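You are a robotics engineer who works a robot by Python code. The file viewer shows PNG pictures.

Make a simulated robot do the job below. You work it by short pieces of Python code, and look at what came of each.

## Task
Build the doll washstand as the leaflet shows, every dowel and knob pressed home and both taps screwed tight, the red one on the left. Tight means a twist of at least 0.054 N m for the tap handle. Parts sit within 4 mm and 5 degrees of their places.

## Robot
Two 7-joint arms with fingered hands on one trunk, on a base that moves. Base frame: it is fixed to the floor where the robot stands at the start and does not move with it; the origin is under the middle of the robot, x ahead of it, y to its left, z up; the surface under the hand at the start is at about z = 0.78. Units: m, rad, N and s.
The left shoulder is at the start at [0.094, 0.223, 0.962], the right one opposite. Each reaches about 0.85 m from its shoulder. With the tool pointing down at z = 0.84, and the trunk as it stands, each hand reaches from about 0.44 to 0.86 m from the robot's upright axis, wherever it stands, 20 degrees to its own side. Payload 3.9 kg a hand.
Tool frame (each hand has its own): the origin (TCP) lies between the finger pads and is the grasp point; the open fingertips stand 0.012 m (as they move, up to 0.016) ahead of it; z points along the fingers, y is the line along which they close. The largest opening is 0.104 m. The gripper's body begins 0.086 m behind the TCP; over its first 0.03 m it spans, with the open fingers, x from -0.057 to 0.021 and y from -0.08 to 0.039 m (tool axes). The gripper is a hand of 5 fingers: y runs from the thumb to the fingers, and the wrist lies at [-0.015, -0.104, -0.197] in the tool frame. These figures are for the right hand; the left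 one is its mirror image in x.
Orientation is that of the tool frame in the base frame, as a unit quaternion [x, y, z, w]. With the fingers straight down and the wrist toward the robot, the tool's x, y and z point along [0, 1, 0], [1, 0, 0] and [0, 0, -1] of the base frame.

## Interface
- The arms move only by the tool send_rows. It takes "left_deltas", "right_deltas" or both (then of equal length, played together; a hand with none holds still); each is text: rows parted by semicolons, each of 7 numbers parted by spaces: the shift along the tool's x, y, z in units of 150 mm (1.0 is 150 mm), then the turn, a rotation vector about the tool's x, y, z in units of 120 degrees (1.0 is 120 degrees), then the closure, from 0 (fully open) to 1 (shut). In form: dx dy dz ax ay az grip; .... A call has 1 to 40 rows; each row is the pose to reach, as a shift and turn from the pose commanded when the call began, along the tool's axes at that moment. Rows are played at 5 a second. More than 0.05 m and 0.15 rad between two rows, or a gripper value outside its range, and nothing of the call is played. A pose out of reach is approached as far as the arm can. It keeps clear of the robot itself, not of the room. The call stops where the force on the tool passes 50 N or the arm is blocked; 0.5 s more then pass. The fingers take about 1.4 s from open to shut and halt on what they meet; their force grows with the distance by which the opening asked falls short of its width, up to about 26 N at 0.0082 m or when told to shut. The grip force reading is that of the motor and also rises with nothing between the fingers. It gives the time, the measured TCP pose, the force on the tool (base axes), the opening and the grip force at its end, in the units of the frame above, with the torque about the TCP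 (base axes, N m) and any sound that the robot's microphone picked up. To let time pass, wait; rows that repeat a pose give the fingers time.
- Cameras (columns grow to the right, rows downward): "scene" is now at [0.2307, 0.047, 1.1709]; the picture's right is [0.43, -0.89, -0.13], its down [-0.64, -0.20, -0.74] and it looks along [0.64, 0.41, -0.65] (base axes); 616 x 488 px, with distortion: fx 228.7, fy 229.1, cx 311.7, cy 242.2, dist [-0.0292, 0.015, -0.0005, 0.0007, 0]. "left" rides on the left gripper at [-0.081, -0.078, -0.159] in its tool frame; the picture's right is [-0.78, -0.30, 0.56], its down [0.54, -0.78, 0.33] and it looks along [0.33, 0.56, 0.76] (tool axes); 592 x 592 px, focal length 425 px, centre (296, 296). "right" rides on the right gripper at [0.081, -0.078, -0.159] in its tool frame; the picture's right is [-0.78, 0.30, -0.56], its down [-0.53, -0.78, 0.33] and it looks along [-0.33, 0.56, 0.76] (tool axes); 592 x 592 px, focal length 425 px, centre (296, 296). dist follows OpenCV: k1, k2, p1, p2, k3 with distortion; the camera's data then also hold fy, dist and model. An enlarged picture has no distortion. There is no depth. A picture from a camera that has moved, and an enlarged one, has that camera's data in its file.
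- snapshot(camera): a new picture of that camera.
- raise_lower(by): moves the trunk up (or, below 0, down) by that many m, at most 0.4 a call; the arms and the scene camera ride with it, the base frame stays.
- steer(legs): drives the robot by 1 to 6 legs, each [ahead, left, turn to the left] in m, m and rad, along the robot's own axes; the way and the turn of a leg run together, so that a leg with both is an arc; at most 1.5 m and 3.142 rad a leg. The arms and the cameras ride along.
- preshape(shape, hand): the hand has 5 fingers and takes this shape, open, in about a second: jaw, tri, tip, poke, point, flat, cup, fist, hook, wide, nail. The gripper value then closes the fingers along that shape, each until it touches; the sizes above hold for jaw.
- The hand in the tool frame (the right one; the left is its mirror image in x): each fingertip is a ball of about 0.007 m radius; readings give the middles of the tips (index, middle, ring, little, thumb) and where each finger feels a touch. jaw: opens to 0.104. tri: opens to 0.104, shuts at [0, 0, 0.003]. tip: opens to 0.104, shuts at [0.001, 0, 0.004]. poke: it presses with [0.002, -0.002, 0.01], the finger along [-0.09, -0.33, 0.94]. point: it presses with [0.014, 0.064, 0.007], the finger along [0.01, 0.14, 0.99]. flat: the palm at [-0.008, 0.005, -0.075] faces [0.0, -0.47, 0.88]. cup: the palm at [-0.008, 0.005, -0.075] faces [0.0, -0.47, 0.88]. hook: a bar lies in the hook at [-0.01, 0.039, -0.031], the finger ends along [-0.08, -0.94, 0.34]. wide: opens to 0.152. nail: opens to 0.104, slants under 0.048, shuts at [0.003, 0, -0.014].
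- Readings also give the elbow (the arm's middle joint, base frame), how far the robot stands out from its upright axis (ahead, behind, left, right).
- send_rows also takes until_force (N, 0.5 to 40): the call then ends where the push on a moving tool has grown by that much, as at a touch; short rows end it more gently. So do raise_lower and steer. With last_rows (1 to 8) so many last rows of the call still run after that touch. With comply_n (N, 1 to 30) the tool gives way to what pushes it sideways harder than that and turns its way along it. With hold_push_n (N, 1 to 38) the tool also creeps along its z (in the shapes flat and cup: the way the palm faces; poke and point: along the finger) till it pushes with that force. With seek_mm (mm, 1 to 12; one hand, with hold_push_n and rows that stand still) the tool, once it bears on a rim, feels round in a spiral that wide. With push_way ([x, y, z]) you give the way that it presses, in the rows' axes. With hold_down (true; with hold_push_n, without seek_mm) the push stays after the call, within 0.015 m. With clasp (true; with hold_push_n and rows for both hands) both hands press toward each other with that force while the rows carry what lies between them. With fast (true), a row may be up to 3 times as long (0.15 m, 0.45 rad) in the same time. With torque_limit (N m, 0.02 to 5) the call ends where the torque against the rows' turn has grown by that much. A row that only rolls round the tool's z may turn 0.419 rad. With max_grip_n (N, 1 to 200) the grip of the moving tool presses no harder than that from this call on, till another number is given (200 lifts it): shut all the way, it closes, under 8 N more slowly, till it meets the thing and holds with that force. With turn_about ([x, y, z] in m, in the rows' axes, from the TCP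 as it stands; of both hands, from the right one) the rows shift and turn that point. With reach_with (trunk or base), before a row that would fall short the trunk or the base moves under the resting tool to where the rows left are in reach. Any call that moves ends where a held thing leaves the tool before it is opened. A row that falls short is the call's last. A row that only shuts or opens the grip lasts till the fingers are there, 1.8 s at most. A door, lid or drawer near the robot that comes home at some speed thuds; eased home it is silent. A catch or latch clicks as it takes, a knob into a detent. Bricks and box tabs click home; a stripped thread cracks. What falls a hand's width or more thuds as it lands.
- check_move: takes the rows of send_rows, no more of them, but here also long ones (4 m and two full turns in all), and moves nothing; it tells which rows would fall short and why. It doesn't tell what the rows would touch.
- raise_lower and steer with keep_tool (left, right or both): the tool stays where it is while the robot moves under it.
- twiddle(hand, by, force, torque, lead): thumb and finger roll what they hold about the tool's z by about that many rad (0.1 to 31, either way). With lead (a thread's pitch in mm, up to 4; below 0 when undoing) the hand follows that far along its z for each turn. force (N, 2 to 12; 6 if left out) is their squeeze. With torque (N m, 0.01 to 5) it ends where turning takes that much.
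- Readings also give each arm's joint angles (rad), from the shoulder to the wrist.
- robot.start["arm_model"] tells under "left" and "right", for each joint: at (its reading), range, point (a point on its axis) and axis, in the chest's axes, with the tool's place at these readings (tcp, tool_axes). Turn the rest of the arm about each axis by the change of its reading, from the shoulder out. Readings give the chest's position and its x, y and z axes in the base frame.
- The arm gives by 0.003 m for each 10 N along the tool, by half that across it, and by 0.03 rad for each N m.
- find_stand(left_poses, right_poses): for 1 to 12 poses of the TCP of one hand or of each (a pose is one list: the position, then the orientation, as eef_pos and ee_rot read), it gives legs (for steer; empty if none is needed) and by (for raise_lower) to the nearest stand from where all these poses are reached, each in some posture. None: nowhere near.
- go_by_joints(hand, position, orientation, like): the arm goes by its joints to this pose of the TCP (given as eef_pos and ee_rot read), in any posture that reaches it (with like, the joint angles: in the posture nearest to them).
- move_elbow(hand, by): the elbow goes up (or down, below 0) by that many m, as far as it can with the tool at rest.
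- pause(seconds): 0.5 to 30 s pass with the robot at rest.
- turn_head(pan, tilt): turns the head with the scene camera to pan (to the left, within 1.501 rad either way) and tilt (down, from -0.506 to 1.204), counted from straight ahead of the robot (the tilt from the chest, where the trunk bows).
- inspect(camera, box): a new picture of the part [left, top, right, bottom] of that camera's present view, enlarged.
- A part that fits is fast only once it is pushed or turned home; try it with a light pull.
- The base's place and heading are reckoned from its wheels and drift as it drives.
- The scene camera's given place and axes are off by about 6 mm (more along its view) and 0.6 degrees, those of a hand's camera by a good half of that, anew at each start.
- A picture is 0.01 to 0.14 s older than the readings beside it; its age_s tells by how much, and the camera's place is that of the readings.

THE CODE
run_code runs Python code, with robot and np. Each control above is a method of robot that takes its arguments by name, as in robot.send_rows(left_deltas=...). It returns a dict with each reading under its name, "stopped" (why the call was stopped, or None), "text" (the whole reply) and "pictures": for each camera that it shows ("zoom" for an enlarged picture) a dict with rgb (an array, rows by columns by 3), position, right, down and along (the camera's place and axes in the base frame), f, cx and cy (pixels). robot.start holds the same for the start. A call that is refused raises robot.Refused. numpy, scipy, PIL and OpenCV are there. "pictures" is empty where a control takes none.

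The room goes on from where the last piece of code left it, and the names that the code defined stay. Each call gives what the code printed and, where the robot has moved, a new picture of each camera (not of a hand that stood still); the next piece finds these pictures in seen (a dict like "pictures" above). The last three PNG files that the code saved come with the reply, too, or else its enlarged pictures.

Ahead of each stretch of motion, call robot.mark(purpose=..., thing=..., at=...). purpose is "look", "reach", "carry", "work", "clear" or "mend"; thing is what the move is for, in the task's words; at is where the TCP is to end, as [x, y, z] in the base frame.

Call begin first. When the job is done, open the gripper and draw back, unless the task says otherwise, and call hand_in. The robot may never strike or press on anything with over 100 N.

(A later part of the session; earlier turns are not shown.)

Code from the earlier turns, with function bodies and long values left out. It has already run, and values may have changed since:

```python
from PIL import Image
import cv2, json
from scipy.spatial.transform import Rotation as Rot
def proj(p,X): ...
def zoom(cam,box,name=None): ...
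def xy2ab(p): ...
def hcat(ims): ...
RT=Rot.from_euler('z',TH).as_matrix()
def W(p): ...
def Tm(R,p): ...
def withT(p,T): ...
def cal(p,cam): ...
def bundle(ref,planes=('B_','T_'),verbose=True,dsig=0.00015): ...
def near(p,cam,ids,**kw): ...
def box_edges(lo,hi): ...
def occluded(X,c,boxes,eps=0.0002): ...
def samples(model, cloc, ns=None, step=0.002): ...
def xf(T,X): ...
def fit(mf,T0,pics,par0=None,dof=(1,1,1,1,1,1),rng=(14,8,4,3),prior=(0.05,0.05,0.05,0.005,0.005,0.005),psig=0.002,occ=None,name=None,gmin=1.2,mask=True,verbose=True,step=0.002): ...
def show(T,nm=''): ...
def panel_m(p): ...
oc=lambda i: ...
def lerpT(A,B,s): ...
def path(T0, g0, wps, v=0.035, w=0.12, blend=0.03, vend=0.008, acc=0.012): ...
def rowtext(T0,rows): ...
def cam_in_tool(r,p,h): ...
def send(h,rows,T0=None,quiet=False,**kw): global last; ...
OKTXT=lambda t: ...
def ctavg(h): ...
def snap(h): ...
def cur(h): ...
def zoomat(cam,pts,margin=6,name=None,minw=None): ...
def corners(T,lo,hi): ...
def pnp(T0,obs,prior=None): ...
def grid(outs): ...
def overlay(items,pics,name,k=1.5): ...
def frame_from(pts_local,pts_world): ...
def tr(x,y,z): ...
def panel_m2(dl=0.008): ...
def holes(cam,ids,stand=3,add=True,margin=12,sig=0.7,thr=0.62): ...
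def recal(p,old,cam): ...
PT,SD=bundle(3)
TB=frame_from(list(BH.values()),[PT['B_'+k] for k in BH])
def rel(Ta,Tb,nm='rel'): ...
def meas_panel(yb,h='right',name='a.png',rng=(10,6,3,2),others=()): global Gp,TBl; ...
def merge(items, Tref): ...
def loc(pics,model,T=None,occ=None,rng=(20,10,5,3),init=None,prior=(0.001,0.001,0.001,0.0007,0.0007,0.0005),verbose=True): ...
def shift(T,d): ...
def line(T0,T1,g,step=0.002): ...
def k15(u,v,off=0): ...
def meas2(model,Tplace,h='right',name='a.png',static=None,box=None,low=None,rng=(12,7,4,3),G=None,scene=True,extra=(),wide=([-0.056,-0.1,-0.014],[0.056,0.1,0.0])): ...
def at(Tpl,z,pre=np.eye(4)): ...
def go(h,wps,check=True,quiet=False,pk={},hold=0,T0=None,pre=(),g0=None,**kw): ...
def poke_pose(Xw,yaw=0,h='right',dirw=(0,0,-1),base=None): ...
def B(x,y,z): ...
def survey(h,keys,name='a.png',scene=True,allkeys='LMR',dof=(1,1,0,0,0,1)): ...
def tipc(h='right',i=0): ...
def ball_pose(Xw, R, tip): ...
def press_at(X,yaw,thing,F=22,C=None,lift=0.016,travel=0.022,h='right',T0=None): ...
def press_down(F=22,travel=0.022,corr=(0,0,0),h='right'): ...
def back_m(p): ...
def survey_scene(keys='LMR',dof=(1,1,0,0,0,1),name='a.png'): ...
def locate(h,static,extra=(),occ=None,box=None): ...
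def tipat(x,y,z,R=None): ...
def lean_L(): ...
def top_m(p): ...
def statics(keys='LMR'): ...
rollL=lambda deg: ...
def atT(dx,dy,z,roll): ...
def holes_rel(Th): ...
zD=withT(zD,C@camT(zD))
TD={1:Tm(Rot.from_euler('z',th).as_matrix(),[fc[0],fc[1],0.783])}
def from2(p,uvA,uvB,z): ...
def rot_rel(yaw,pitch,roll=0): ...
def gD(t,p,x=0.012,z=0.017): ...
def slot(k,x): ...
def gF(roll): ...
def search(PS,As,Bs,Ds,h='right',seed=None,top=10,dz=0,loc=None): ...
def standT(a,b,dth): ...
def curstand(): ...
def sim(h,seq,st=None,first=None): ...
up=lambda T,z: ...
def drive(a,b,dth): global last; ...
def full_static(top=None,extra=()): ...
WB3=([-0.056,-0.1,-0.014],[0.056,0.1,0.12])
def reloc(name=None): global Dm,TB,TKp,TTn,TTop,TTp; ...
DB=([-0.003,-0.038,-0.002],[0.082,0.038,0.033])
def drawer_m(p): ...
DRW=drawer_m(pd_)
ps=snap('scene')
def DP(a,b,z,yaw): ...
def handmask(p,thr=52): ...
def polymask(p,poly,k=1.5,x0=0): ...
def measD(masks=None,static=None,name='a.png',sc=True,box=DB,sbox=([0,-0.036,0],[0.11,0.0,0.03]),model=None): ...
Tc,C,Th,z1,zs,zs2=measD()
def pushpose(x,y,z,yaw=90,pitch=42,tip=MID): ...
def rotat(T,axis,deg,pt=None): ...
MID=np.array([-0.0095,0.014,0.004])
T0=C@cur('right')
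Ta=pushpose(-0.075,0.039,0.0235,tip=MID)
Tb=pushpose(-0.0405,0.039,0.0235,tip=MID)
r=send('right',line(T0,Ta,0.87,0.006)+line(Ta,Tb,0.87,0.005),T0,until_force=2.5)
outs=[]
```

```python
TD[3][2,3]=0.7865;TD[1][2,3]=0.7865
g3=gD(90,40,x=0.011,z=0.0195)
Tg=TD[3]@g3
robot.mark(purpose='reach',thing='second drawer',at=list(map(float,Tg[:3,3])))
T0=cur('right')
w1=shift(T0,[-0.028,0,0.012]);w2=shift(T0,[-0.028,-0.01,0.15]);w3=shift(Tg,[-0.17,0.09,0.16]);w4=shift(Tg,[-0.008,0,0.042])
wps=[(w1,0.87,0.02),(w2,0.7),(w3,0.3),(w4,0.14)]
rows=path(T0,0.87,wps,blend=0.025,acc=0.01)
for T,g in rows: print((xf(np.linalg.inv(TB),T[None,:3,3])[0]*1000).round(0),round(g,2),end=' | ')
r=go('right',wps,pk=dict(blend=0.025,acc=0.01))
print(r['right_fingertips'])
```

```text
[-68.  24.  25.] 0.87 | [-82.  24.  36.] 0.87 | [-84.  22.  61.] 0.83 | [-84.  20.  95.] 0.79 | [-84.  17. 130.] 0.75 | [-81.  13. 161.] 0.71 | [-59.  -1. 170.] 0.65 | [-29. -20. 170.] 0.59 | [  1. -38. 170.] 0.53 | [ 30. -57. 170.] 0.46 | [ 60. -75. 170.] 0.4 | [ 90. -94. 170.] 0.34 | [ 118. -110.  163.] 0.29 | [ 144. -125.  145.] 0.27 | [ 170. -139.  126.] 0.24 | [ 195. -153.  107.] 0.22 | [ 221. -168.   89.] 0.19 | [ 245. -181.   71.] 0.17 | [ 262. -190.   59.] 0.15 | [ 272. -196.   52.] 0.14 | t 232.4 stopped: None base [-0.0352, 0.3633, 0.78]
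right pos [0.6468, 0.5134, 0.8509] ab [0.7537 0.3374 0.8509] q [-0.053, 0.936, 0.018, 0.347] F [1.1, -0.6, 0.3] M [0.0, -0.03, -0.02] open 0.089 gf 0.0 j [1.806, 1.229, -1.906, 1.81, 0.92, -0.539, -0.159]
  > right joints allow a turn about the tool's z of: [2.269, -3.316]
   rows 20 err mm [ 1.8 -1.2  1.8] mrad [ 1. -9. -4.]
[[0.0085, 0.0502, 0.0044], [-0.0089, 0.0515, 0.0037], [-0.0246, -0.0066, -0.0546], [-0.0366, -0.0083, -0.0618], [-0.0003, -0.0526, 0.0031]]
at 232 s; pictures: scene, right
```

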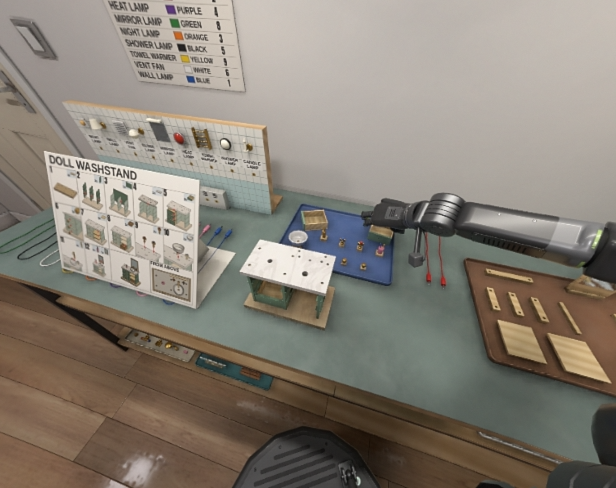

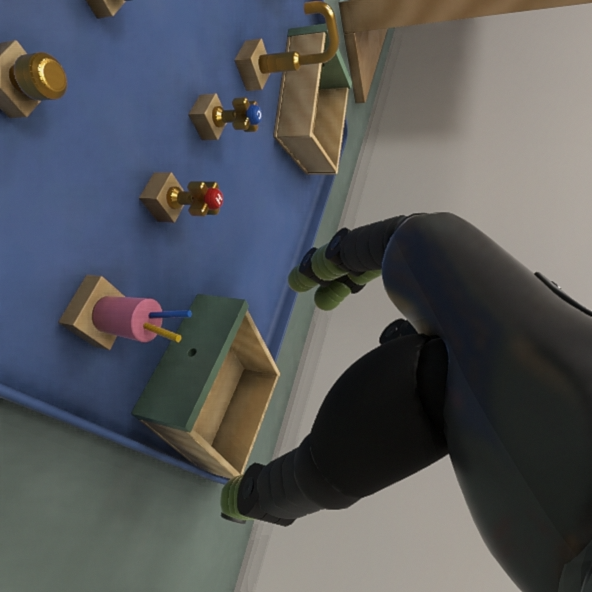

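```python
V5={}
V5['knob']=cal(zoom('right',[0,20,110,130]),'right');V5['taps']=cal(zoom('right',[130,80,280,230]),'right');V5['cup']=cal(zoom('right',[55,250,205,400]),'right');V5['spout']=cal(zoom('right',[225,0,355,130]),'right')
Image.fromarray(grid([V5[k]['rgb'] for k in V5])).save('b.png')
z1=zoomat('right',corners(TD[3],*DB));zs=zoomat('scene',corners(TD[3],*DB))
Th,_=fit(DRW,TD[3],[z1],rng=(25,14,8,4,3),step=0.001,dof=(0,0,1,1,1,1));show(Th)
Th2,_=fit(DRW,Th,[z1],rng=(5,3),step=0.001,dof=(1,1,1,1,1,1));show(Th2)
overlay([(Th,DRW)],[z1,zs],'a.png')
```

```text
fit n [683] med [0.51] moved [ 0.   0.  -5.9  1.8 -0.9 -1.6] sd [0.   0.   0.68 0.1  0.05 0.06] par []
 ab [0.7525 0.3378 0.7849] rpy [ 0.    0.   -8.39]
fit n [679] med [0.46] moved [ 2.  -4.  -0.6  0.3  0.1 -0.1] sd [0.9  1.28 0.83 0.13 0.05 0.07] par []
 ab [0.7528 0.3378 0.7848] rpy [ 0.12 -0.23 -8.43]
at 232 s; pictures: b.png, a.png
```

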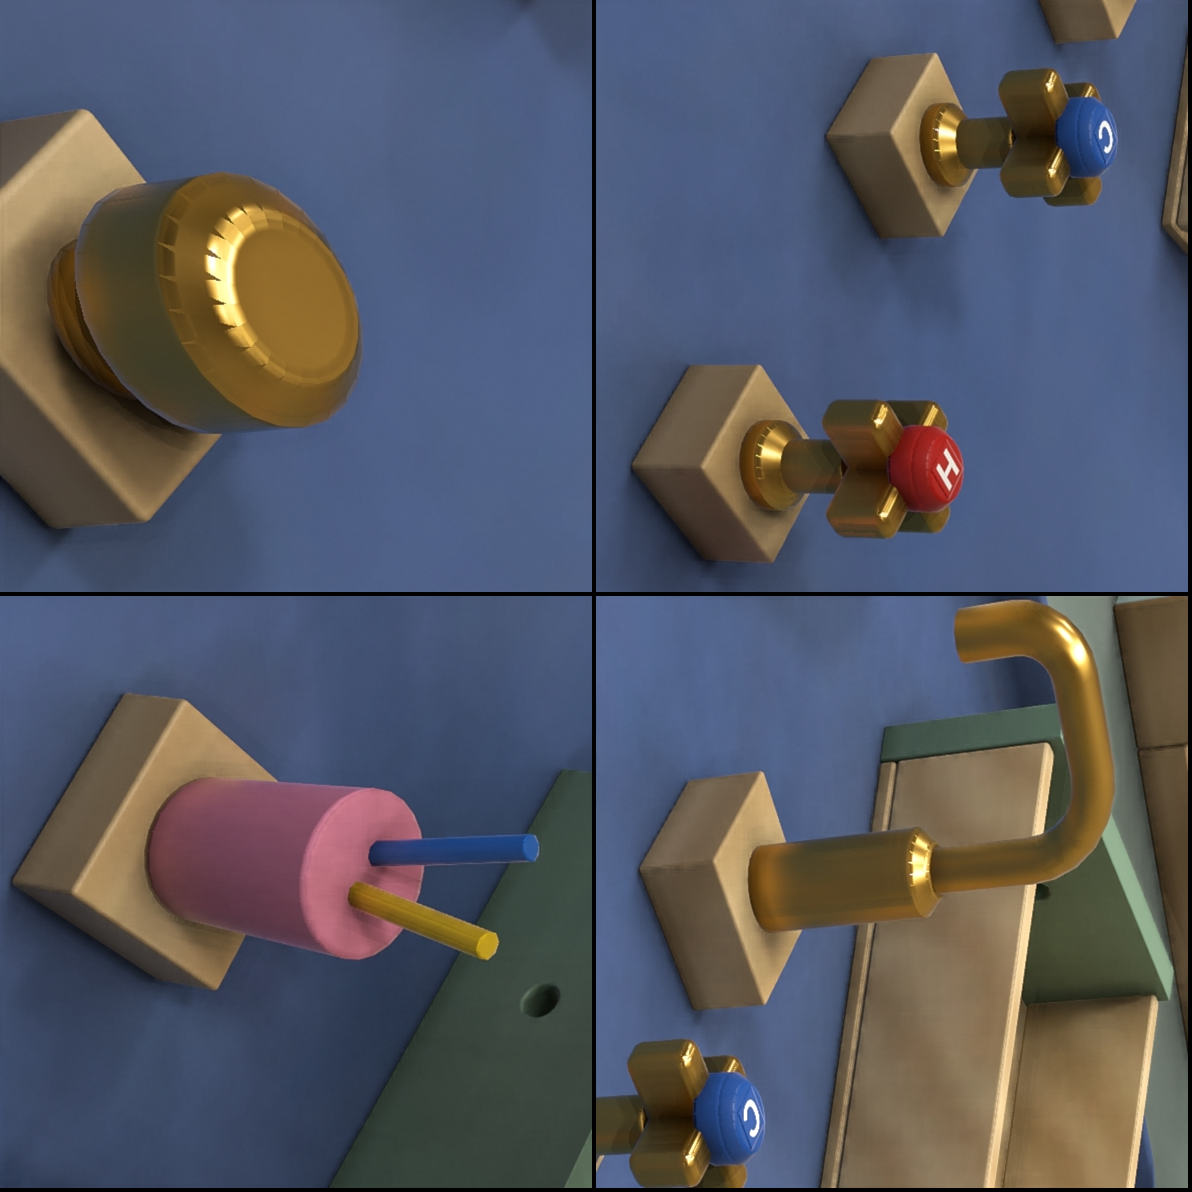

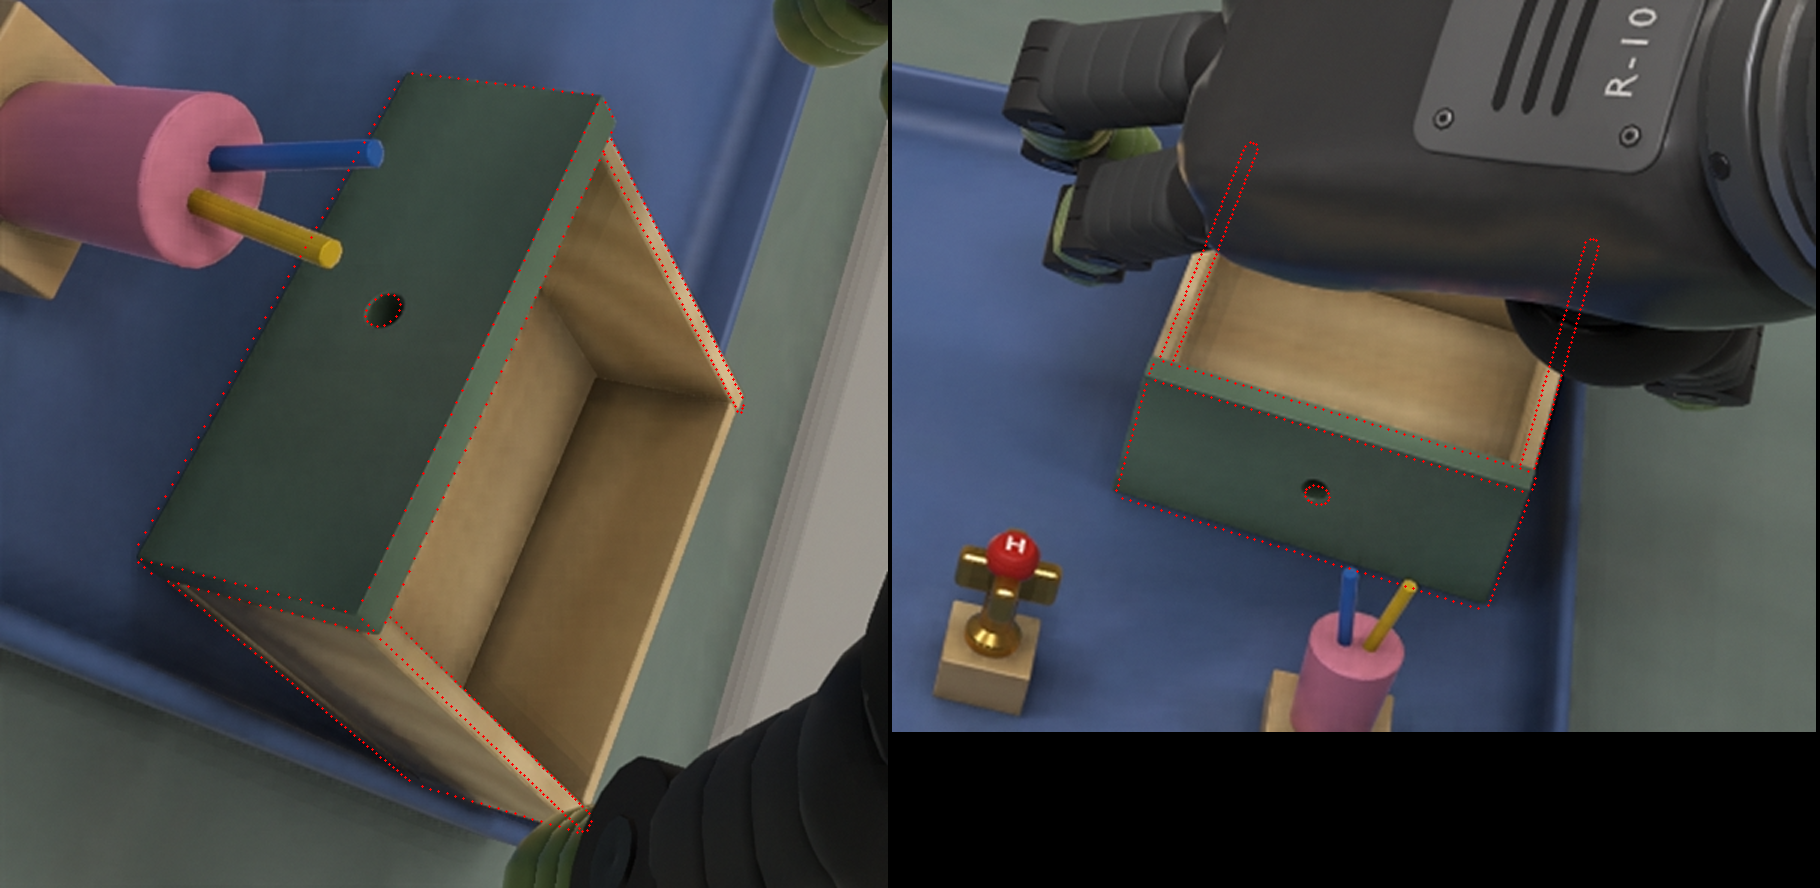

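```python
Tl=Th.copy();Tl[2,3]=0.7855
Tg=Tl@g3
T0=cur('right')
r=go('right',[(Tg,0.2,0.006)],until_force=4,pk=dict(vend=0.005))
Tc=cur('right');rel(Tl,Tc)
if not r['stopped']:
    r=send('right',[(Tc,0.3),(Tc,1.0)],Tc,max_grip_n=12);print(r['right_fingertips'])
Tc=cur('right');z1=zoomat('right',corners(Tl,*DB))
Th,_=fit(DRW,Tl,[z1],rng=(14,8,4,3),step=0.001,name='a.png');show(Th);Gp=np.linalg.inv(Tc)@Th;rel(Th,Tc)
```

```text
t 234.7 stopped: None base [-0.0352, 0.3633, 0.78]
right pos [0.6527, 0.514, 0.8048] ab [0.7596 0.3365 0.8048] q [-0.048, 0.939, 0.018, 0.341] F [-0.3, -0.2, 0.8] M [-0.04, -0.02, 0.01] open 0.084 gf 0.1 j [1.693, 1.185, -1.918, 1.737, 0.77, -0.449, -0.026]
  > right_touch: [-, -, -, -, [0.0043, -0.0476, 0.0081]]
  > right joints allow a turn about the tool's z of: [2.618, -3.491]
   rows 8 err mm [-3.1  1.9  0. ] mrad [-1. -0.  0.]
rel mm [ 7.66  1.42 19.53] deg [179.89  40.01 179.97]
t 236.1 stopped: None base [-0.0352, 0.3633, 0.78]
right pos [0.6524, 0.5141, 0.805] ab [0.7593 0.3367 0.805 ] q [-0.049, 0.939, 0.019, 0.341] F [-0.5, 0.5, 0.4] M [0.0, -0.02, 0.04] open 0.0714 gf 9.3 j [1.693, 1.185, -1.918, 1.737, 0.77, -0.449, -0.026]
  > left_mean force: [0.09, -0.18, 0.18]
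  > right_mean force: [-0.01, -0.11, 0.82]
  > right_touch: [[0.0084, 0.0343, 0.0038], -, -, -, [0.0021, -0.0406, 0.0054]]
  > right joints allow a turn about the tool's z of: [2.618, -3.491]
[[0.0085, 0.04, 0.0044], [-0.0088, 0.0409, 0.0039], [-0.0246, -0.0066, -0.0546], [-0.0366, -0.0083, -0.0618], [-0.001, -0.0446, 0.0027]]
fit n [291] med [0.38] moved [ 1.1  3.1 20.1 -0.2  0.1 -1. ] sd [2.05 3.08 5.03 0.35 0.17 0.14] par []
 ab [0.7523 0.3379 0.7845] rpy [ 0.07  0.18 -7.24]
rel mm [ 7.63  1.35 20.73] deg [-179.99   40.21  178.93]
at 236 s; pictures: scene, right, a.png
```

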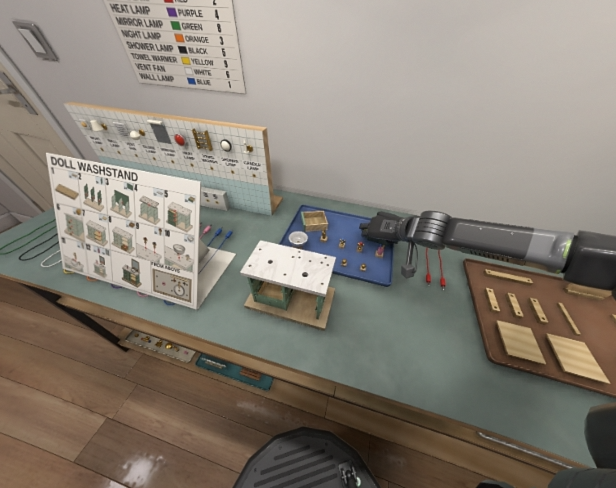

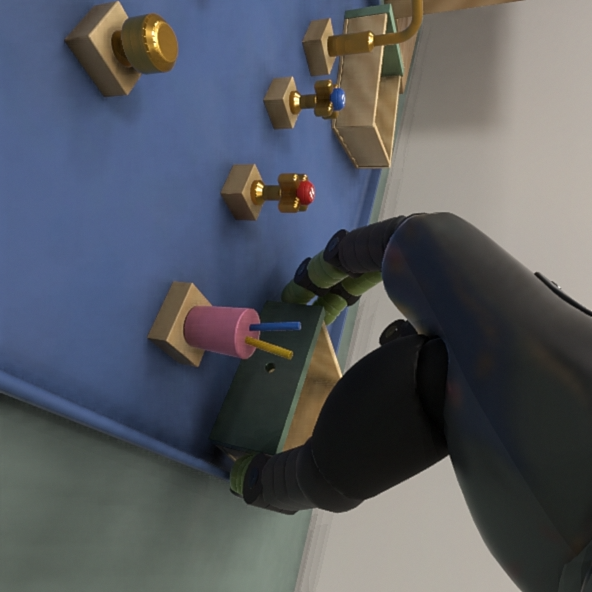

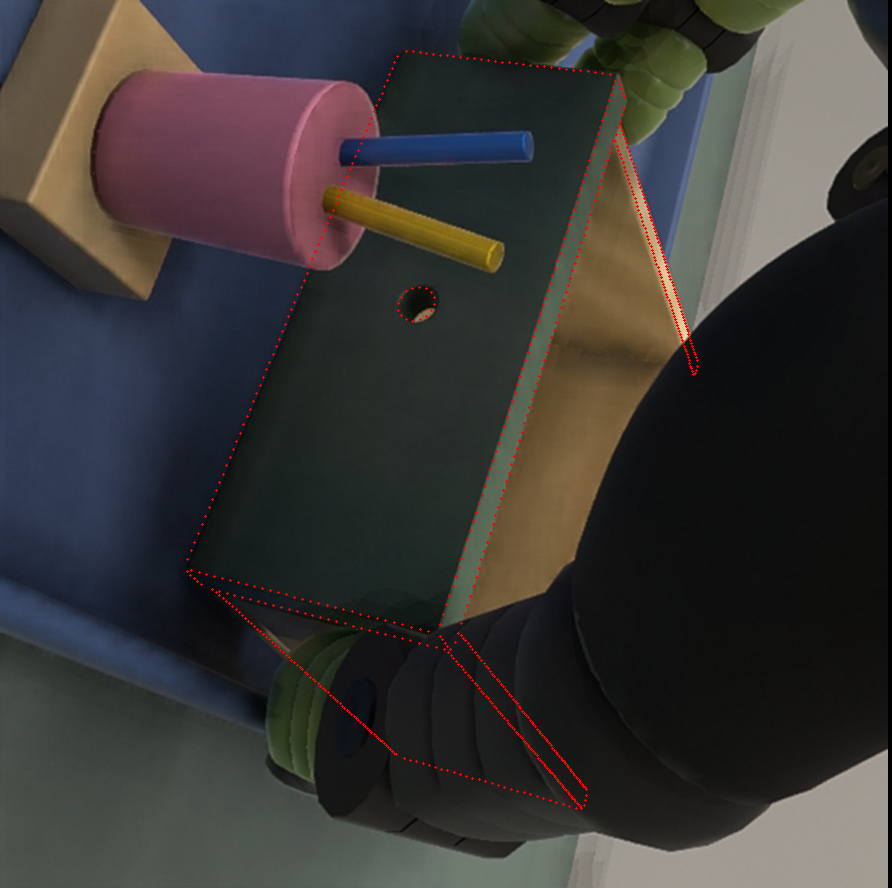

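```python
V6={}
V6['knob']=cal(zoom('right',[60,0,190,110]),'right');V6['taps']=cal(zoom('right',[205,70,365,230]),'right');V6['cup']=cal(zoom('right',[145,240,315,410]),'right');V6['spout']=cal(zoom('right',[295,0,430,100]),'right')
za=zoom('right',[170,400,310,540]);zb=zoomat('scene',[W([0.74,0.28,0.78]),W([0.80,0.28,0.82]),W([0.74,0.38,0.82]),W([0.70,0.30,0.78])])
Image.fromarray(hcat([za['rgb'],zb['rgb']])).save('a.png')
Image.fromarray(grid([V6[k]['rgb'] for k in V6])).save('b.png')
```

```text
at 236 s; pictures: a.png, b.png
```

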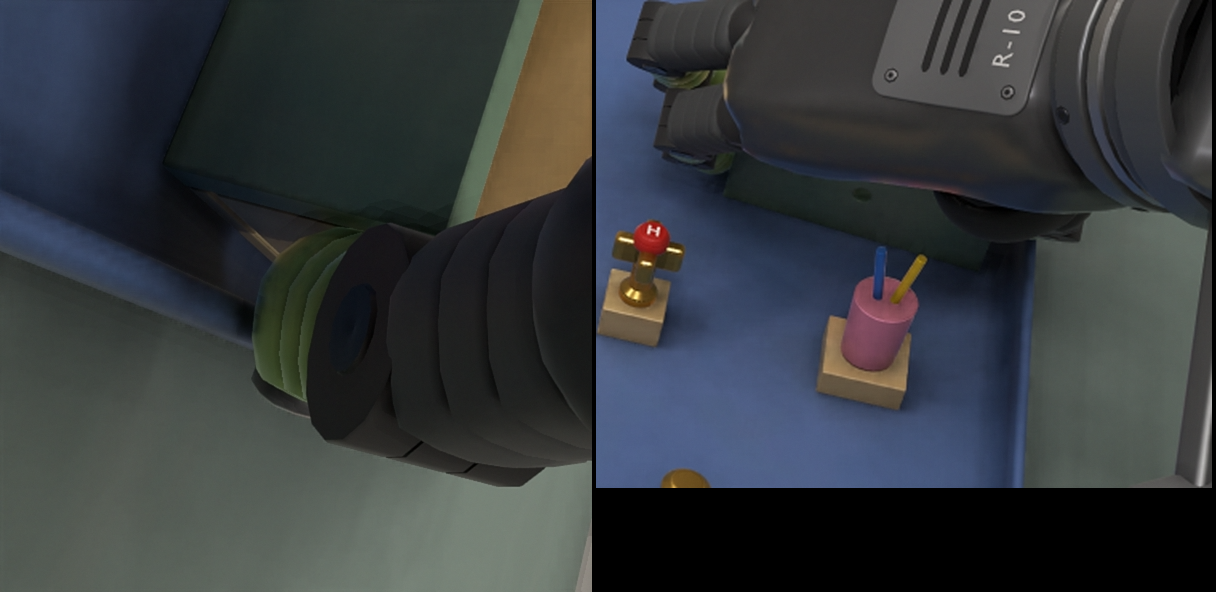

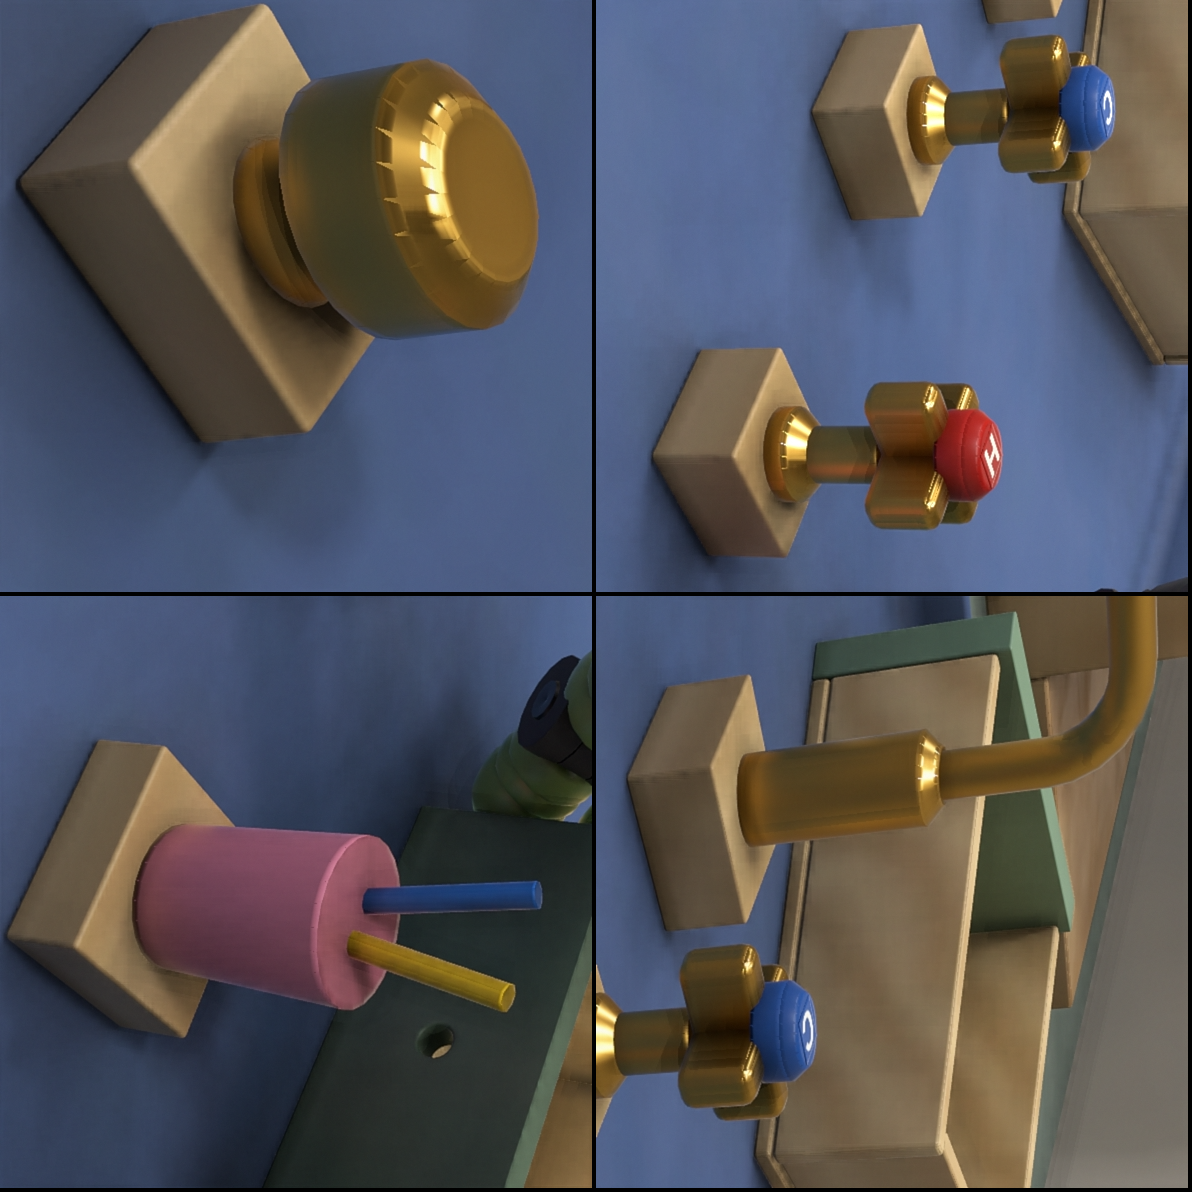

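```python
robot.mark(purpose='mend',thing='second drawer',at=list(map(float,Tg[:3,3])))
Tl=Th.copy();Tl[:3,:3]=RT@Rot.from_euler('z',-7.3,degrees=True).as_matrix()
Tg=Tl@Tm(rot_rel(90,38,-3.5),[0.0115,0,0.0228])
T0=cur('right')
r=send('right',[(T0,0.24),(lerpT(T0,Tg,0.6),0.24),(Tg,0.24),(Tg,0.24)],T0)
Tc=cur('right');rel(Tl,Tc);print(r['right_fingertips'])
```

```text
t 237.8 stopped: None base [-0.0352, 0.3633, 0.78]
right pos [0.6564, 0.5126, 0.8062] ab [0.7628 0.3343 0.8062] q [-0.065, 0.943, -0.008, 0.326] F [0.5, -0.8, 0.6] M [-0.03, -0.02, 0.01] open 0.0801 gf 0.0 j [1.77, 1.152, -1.979, 1.696, 0.967, -0.48, -0.19]
  > right joints allow a turn about the tool's z of: [2.618, -3.142]
rel mm [11.81 -2.72 22.16] deg [-175.9    37.83 -177.82]
[[0.0085, 0.046, 0.0038], [-0.0083, 0.0473, 0.004], [-0.0246, -0.0066, -0.0546], [-0.0372, -0.0075, -0.0618], [-0.001, -0.0475, 0.0038]]
at 238 s; pictures: scene, right
```

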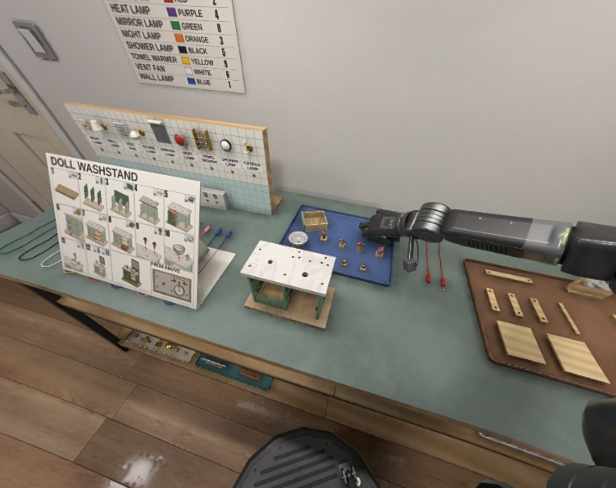

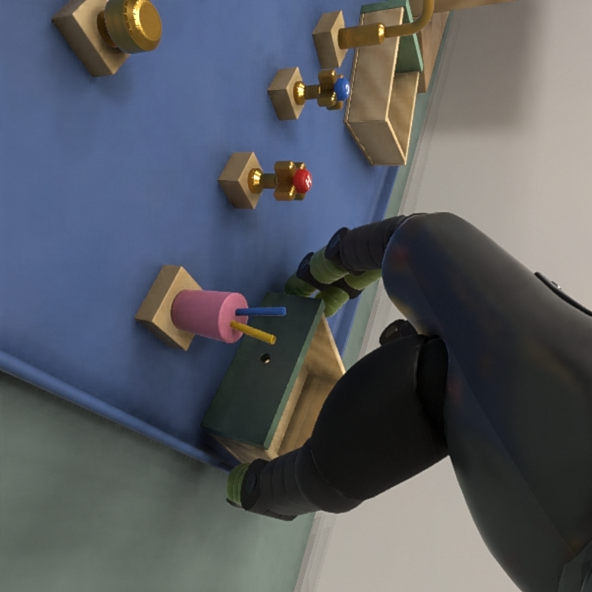

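```python
T0=cur('right');T1=Tl@tr(0,0.0022,0.0006)@np.linalg.inv(Tl)@T0
r=send('right',[(T1,0.26),(T1,0.3),(T1,1.0)],T0,max_grip_n=12);print(r['right_fingertips'])
Tc=cur('right');z1=zoomat('right',corners(Tl,*DB))
Th,_=fit(DRW,Tl,[z1],rng=(14,8,4,3),step=0.001,name='a.png');show(Th);Gp=np.linalg.inv(Tc)@Th;rel(Th,Tc)
```

```text
t 239.3 stopped: None base [-0.0352, 0.3633, 0.78]
right pos [0.6571, 0.5157, 0.8065] ab [0.7643 0.3371 0.8065] q [-0.065, 0.943, -0.008, 0.326] F [0.0, 0.1, -0.1] M [0.02, -0.02, 0.03] open 0.0668 gf 12.3 j [1.768, 1.145, -1.977, 1.691, 0.967, -0.48, -0.188]
  > left_mean force: [-0.23, 0.12, 0.04]
  > right_mean force: [0.05, -0.01, 0.18]
  > right_touch: [[0.0092, 0.037, 0.0046], [-0.0086, 0.0363, 0.0046], -, -, [-0.0002, -0.0344, 0.0033]]
  > right joints allow a turn about the tool's z of: [2.618, -3.142]
[[0.0079, 0.042, 0.0044], [-0.0084, 0.0411, 0.0042], [-0.0248, -0.0071, -0.0614], [-0.0357, -0.0065, -0.0684], [0.0, -0.0397, 0.0033]]
fit n [402] med [0.32] moved [10.   7.  -8.4  1.7  2.5 -1.1] sd [1.41 2.05 2.33 0.16 0.07 0.08] par []
 ab [0.7544 0.3402 0.7835] rpy [ 0.57  0.41 -7.78]
rel mm [11.5  -1.16 22.61] deg [-175.17   38.23 -176.88]
at 239 s; pictures: scene, right, a.png
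```

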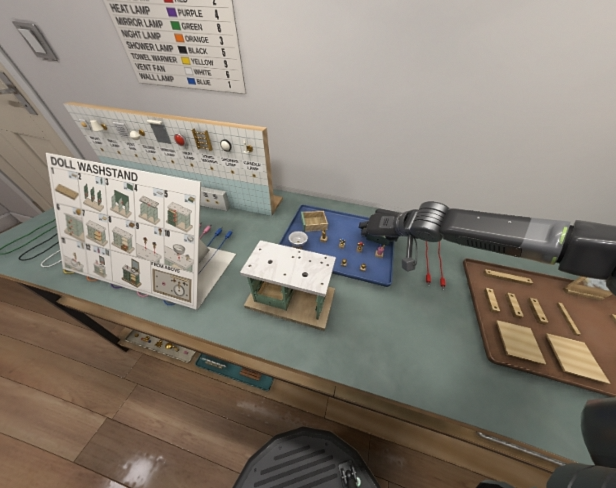

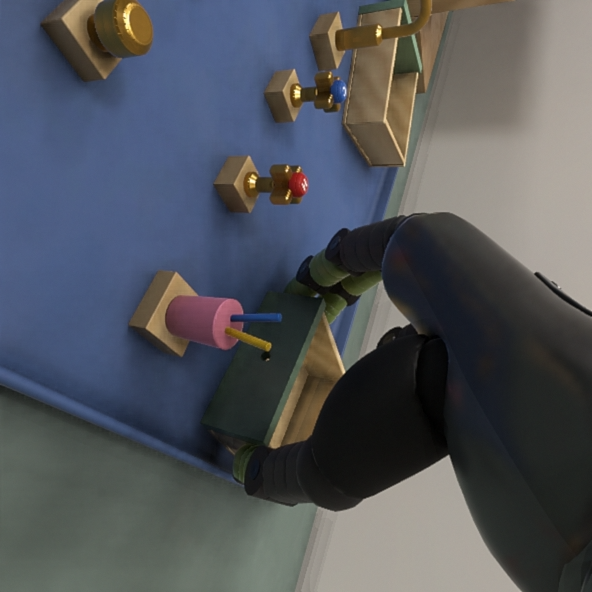

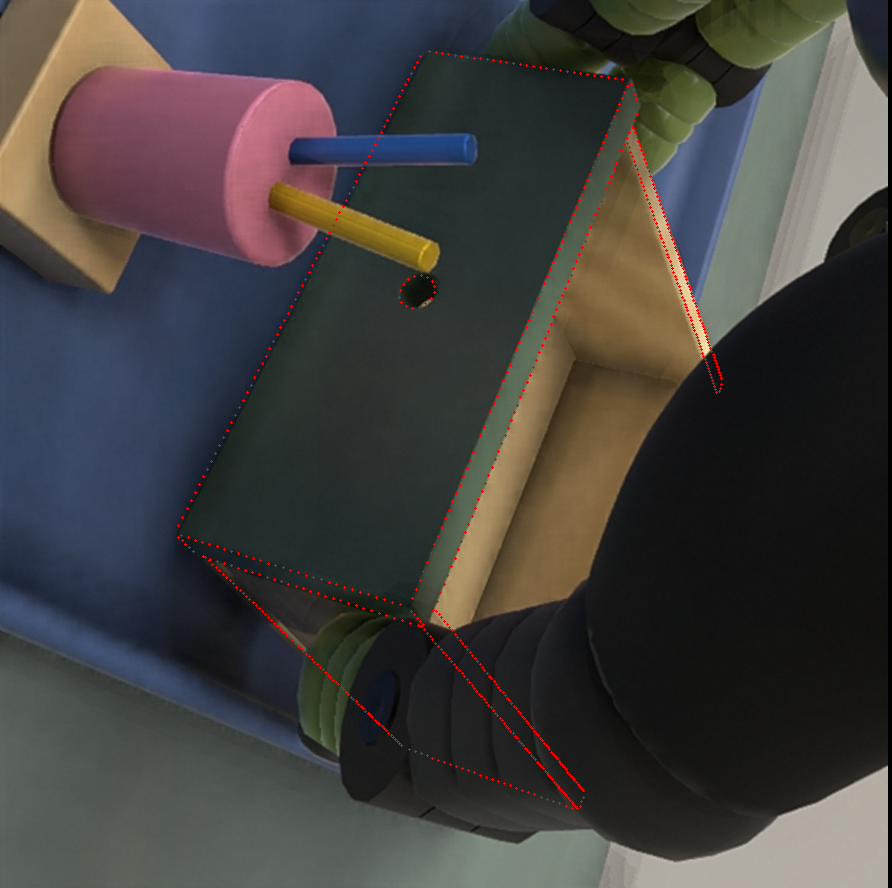

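```python
Gi=np.linalg.inv(Gp)
robot.mark(purpose='carry',thing='second drawer',at=list(map(float,(slot(1,-0.075)@Gi)[:3,3])))
T0=cur('right')
r=go('right',[(shift(T0,[0,0.001,0.02]),1.0,0.015),(shift(T0,[-0.012,0.008,0.075]),1.0)])
Tc=cur('right');z=zoomat('right',corners(Tc@Gp,*DB))
Th,_=fit(DRW,Tc@Gp,[z],rng=(20,12,6,4,3),step=0.001,prior=(0.05,0.05,0.05,0.001,0.001,0.001),name='b.png')
show(Th);rel(Tc@Gp,Th);print(r['right_fingertips'])
```

```text
t 240.9 stopped: None base [-0.0352, 0.3633, 0.78]
right pos [0.6439, 0.5212, 0.8836] ab [0.7528 0.3457 0.8836] q [-0.064, 0.943, -0.008, 0.326] F [0.4, -0.1, -0.8] M [-0.01, 0.01, -0.01] open 0.0666 gf 11.8 j [1.95, 1.178, -1.96, 1.784, 1.136, -0.646, -0.29]
  > right_touch: [[0.0094, 0.0367, 0.0037], [-0.008, 0.0359, 0.0044], -, -, [0.0003, -0.0341, 0.0027]]
  > right joints allow a turn about the tool's z of: [2.269, -3.142]
   rows 5 err mm [-0.3  1.5  3.3] mrad [-1.  0. -0.]
fit n [447] med [0.28] moved [ -9.7  -2.4 -12.9   0.   -0.7   0.1] sd [1.15 1.69 1.59 0.13 0.05 0.07] par []
 ab [0.7419 0.349  0.8618] rpy [ 0.03  0.28 -8.48]
rel mm [ 0.   -0.67  0.07] deg [-0.55 -0.14 -0.74]
[[0.0092, 0.0414, 0.004], [-0.0084, 0.0411, 0.0042], [-0.0252, -0.0057, -0.0658], [-0.0371, -0.0048, -0.0711], [0.0, -0.0397, 0.0033]]
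at 241 s; pictures: scene, right, b.png
```

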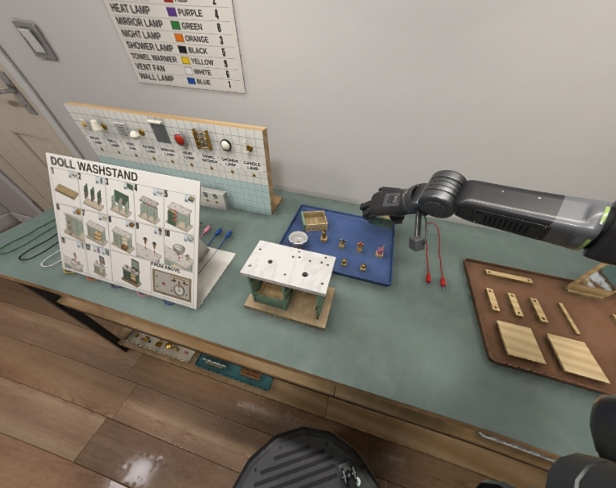

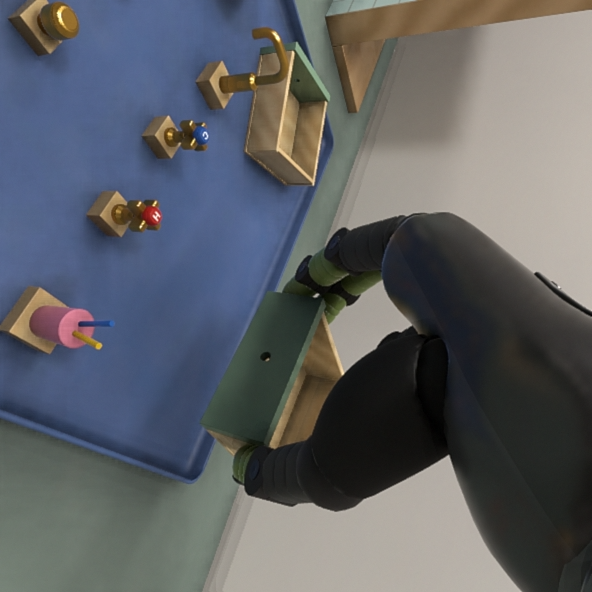

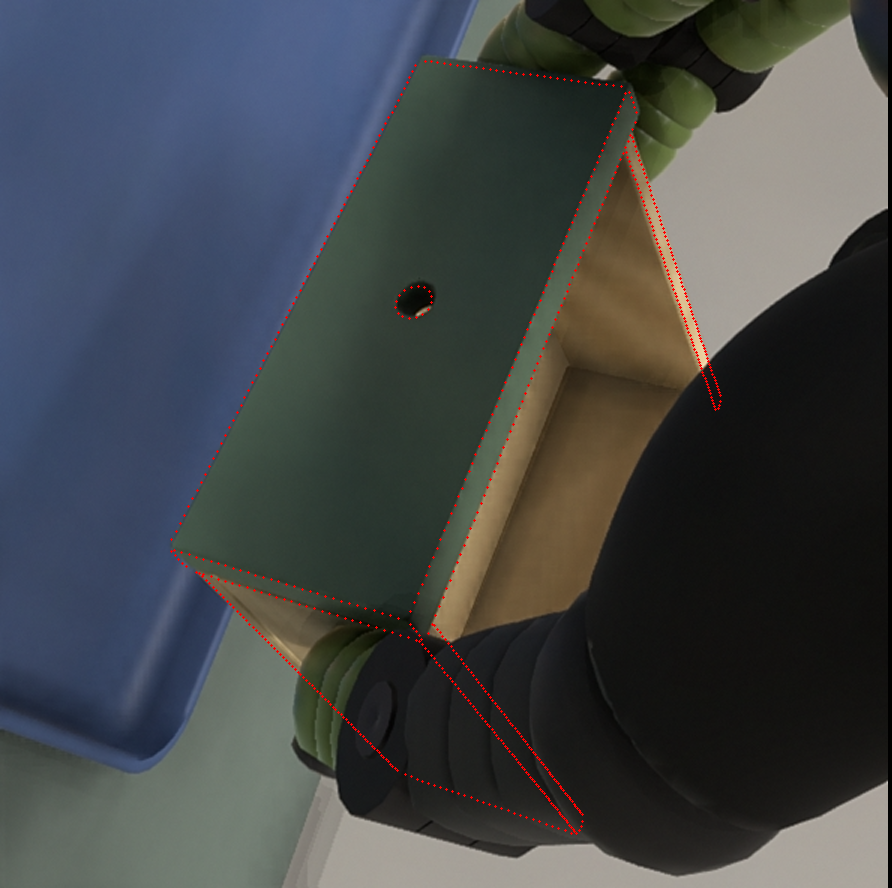

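```python
Gp=np.linalg.inv(Tc)@Th;Gi=np.linalg.inv(Gp)
w1=DP(0.66,0.41,0.95,-6)@Gi
w2=shift(slot(0,-0.143),[0,0,0.152])@Gi
w3=slot(1,-0.135)@tr(0,0,0.002)@Gi
wps=[(w1,1.0),(w2,1.0),(w3,1.0,0.022)]
pk=dict(v=0.032,w=0.11,blend=0.022,acc=0.008)
rows=path(cur('right'),1.0,wps,**pk)
for T,g in rows:
    D=np.linalg.inv(TB)@T@Gp;c=corners(D,*DB);print((D[:3,3]*1000).round(0),(c[:,0].max()*1000).round(0),end=' | ')
r=go('right',wps,pk=pk)
print(r['right_fingertips'])
Tc,C,Th,z1,zs,zs2=measD(sbox=([0,-0.036,0],[0.11,0.036,0.03]))
```

```text
[ 253. -179.   73.] 340.0 | [ 241. -170.   86.] 328.0 | [ 225. -158.  103.] 311.0 | [ 206. -144.  124.] 292.0 | [ 187. -130.  144.] 273.0 | [ 164. -116.  154.] 249.0 | [ 136. -102.  154.] 221.0 | [108. -88. 154.] 193.0 | [ 80. -74. 154.] 165.0 | [ 53. -60. 154.] 137.0 | [ 25. -46. 154.] 109.0 | [ -3. -32. 154.] 81.0 | [-31. -18. 154.] 52.0 | [-59.  -4. 154.] 24.0 | [-86.  10. 154.] -4.0 | [-114.   24.  154.] -32.0 | [-135.   35.  151.] -53.0 | [-141.   39.  137.] -59.0 | [-140.   39.  116.] -58.0 | [-139.   39.   95.] -57.0 | [-137.   39.   74.] -55.0 | [-136.   39.   55.] -54.0 | [-135.   39.   43.] -53.0 | t 245.8 stopped: None base [-0.0352, 0.3633, 0.78]
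right pos [0.2067, 0.6425, 0.8602] ab [0.3592 0.5714 0.8602] q [-0.134, 0.935, 0.013, 0.329] F [0.6, 0.2, -0.5] M [-0.03, -0.03, -0.03] open 0.0665 gf 11.7 j [1.96, 0.096, -1.934, 2.321, 0.73, -1.491, 1.096]
  > right_touch: [[0.0097, 0.0362, 0.004], [-0.0077, 0.035, 0.0042], -, -, [-0.0005, -0.0342, 0.0032]]
  > right joints allow a turn about the tool's z of: [1.047, -2.967]
   rows 23 err mm [ 0.3 -2.3 -2.3] mrad [ 7.  1. -3.]
[[0.0092, 0.0414, 0.004], [-0.0084, 0.0411, 0.0042], [-0.0252, -0.0057, -0.0658], [-0.0371, -0.0048, -0.0711], [0.0, -0.0397, 0.0033]]
fit n [198, 32] med [0.14, 0.28] moved [ 4.1 -0.4 -0.3 -0.1 -1.4 -1.8] sd [1.39 0.75 1.28 0.13 0.34 0.05] par []
fit n [453] med [0.37] moved [ 0.9  8.1 -2.9 -0.5 -0.   0.3] sd [1.23 1.84 1.63 0.15 0.05 0.07] par []
hand mm [-135.16   38.04   42.77] deg [-0.64  0.55 -0.27]
pred mm [-134.62   38.07   42.43] deg [-0.69  0.08 -0.1 ]
at 246 s; pictures: scene, right, a.png
```

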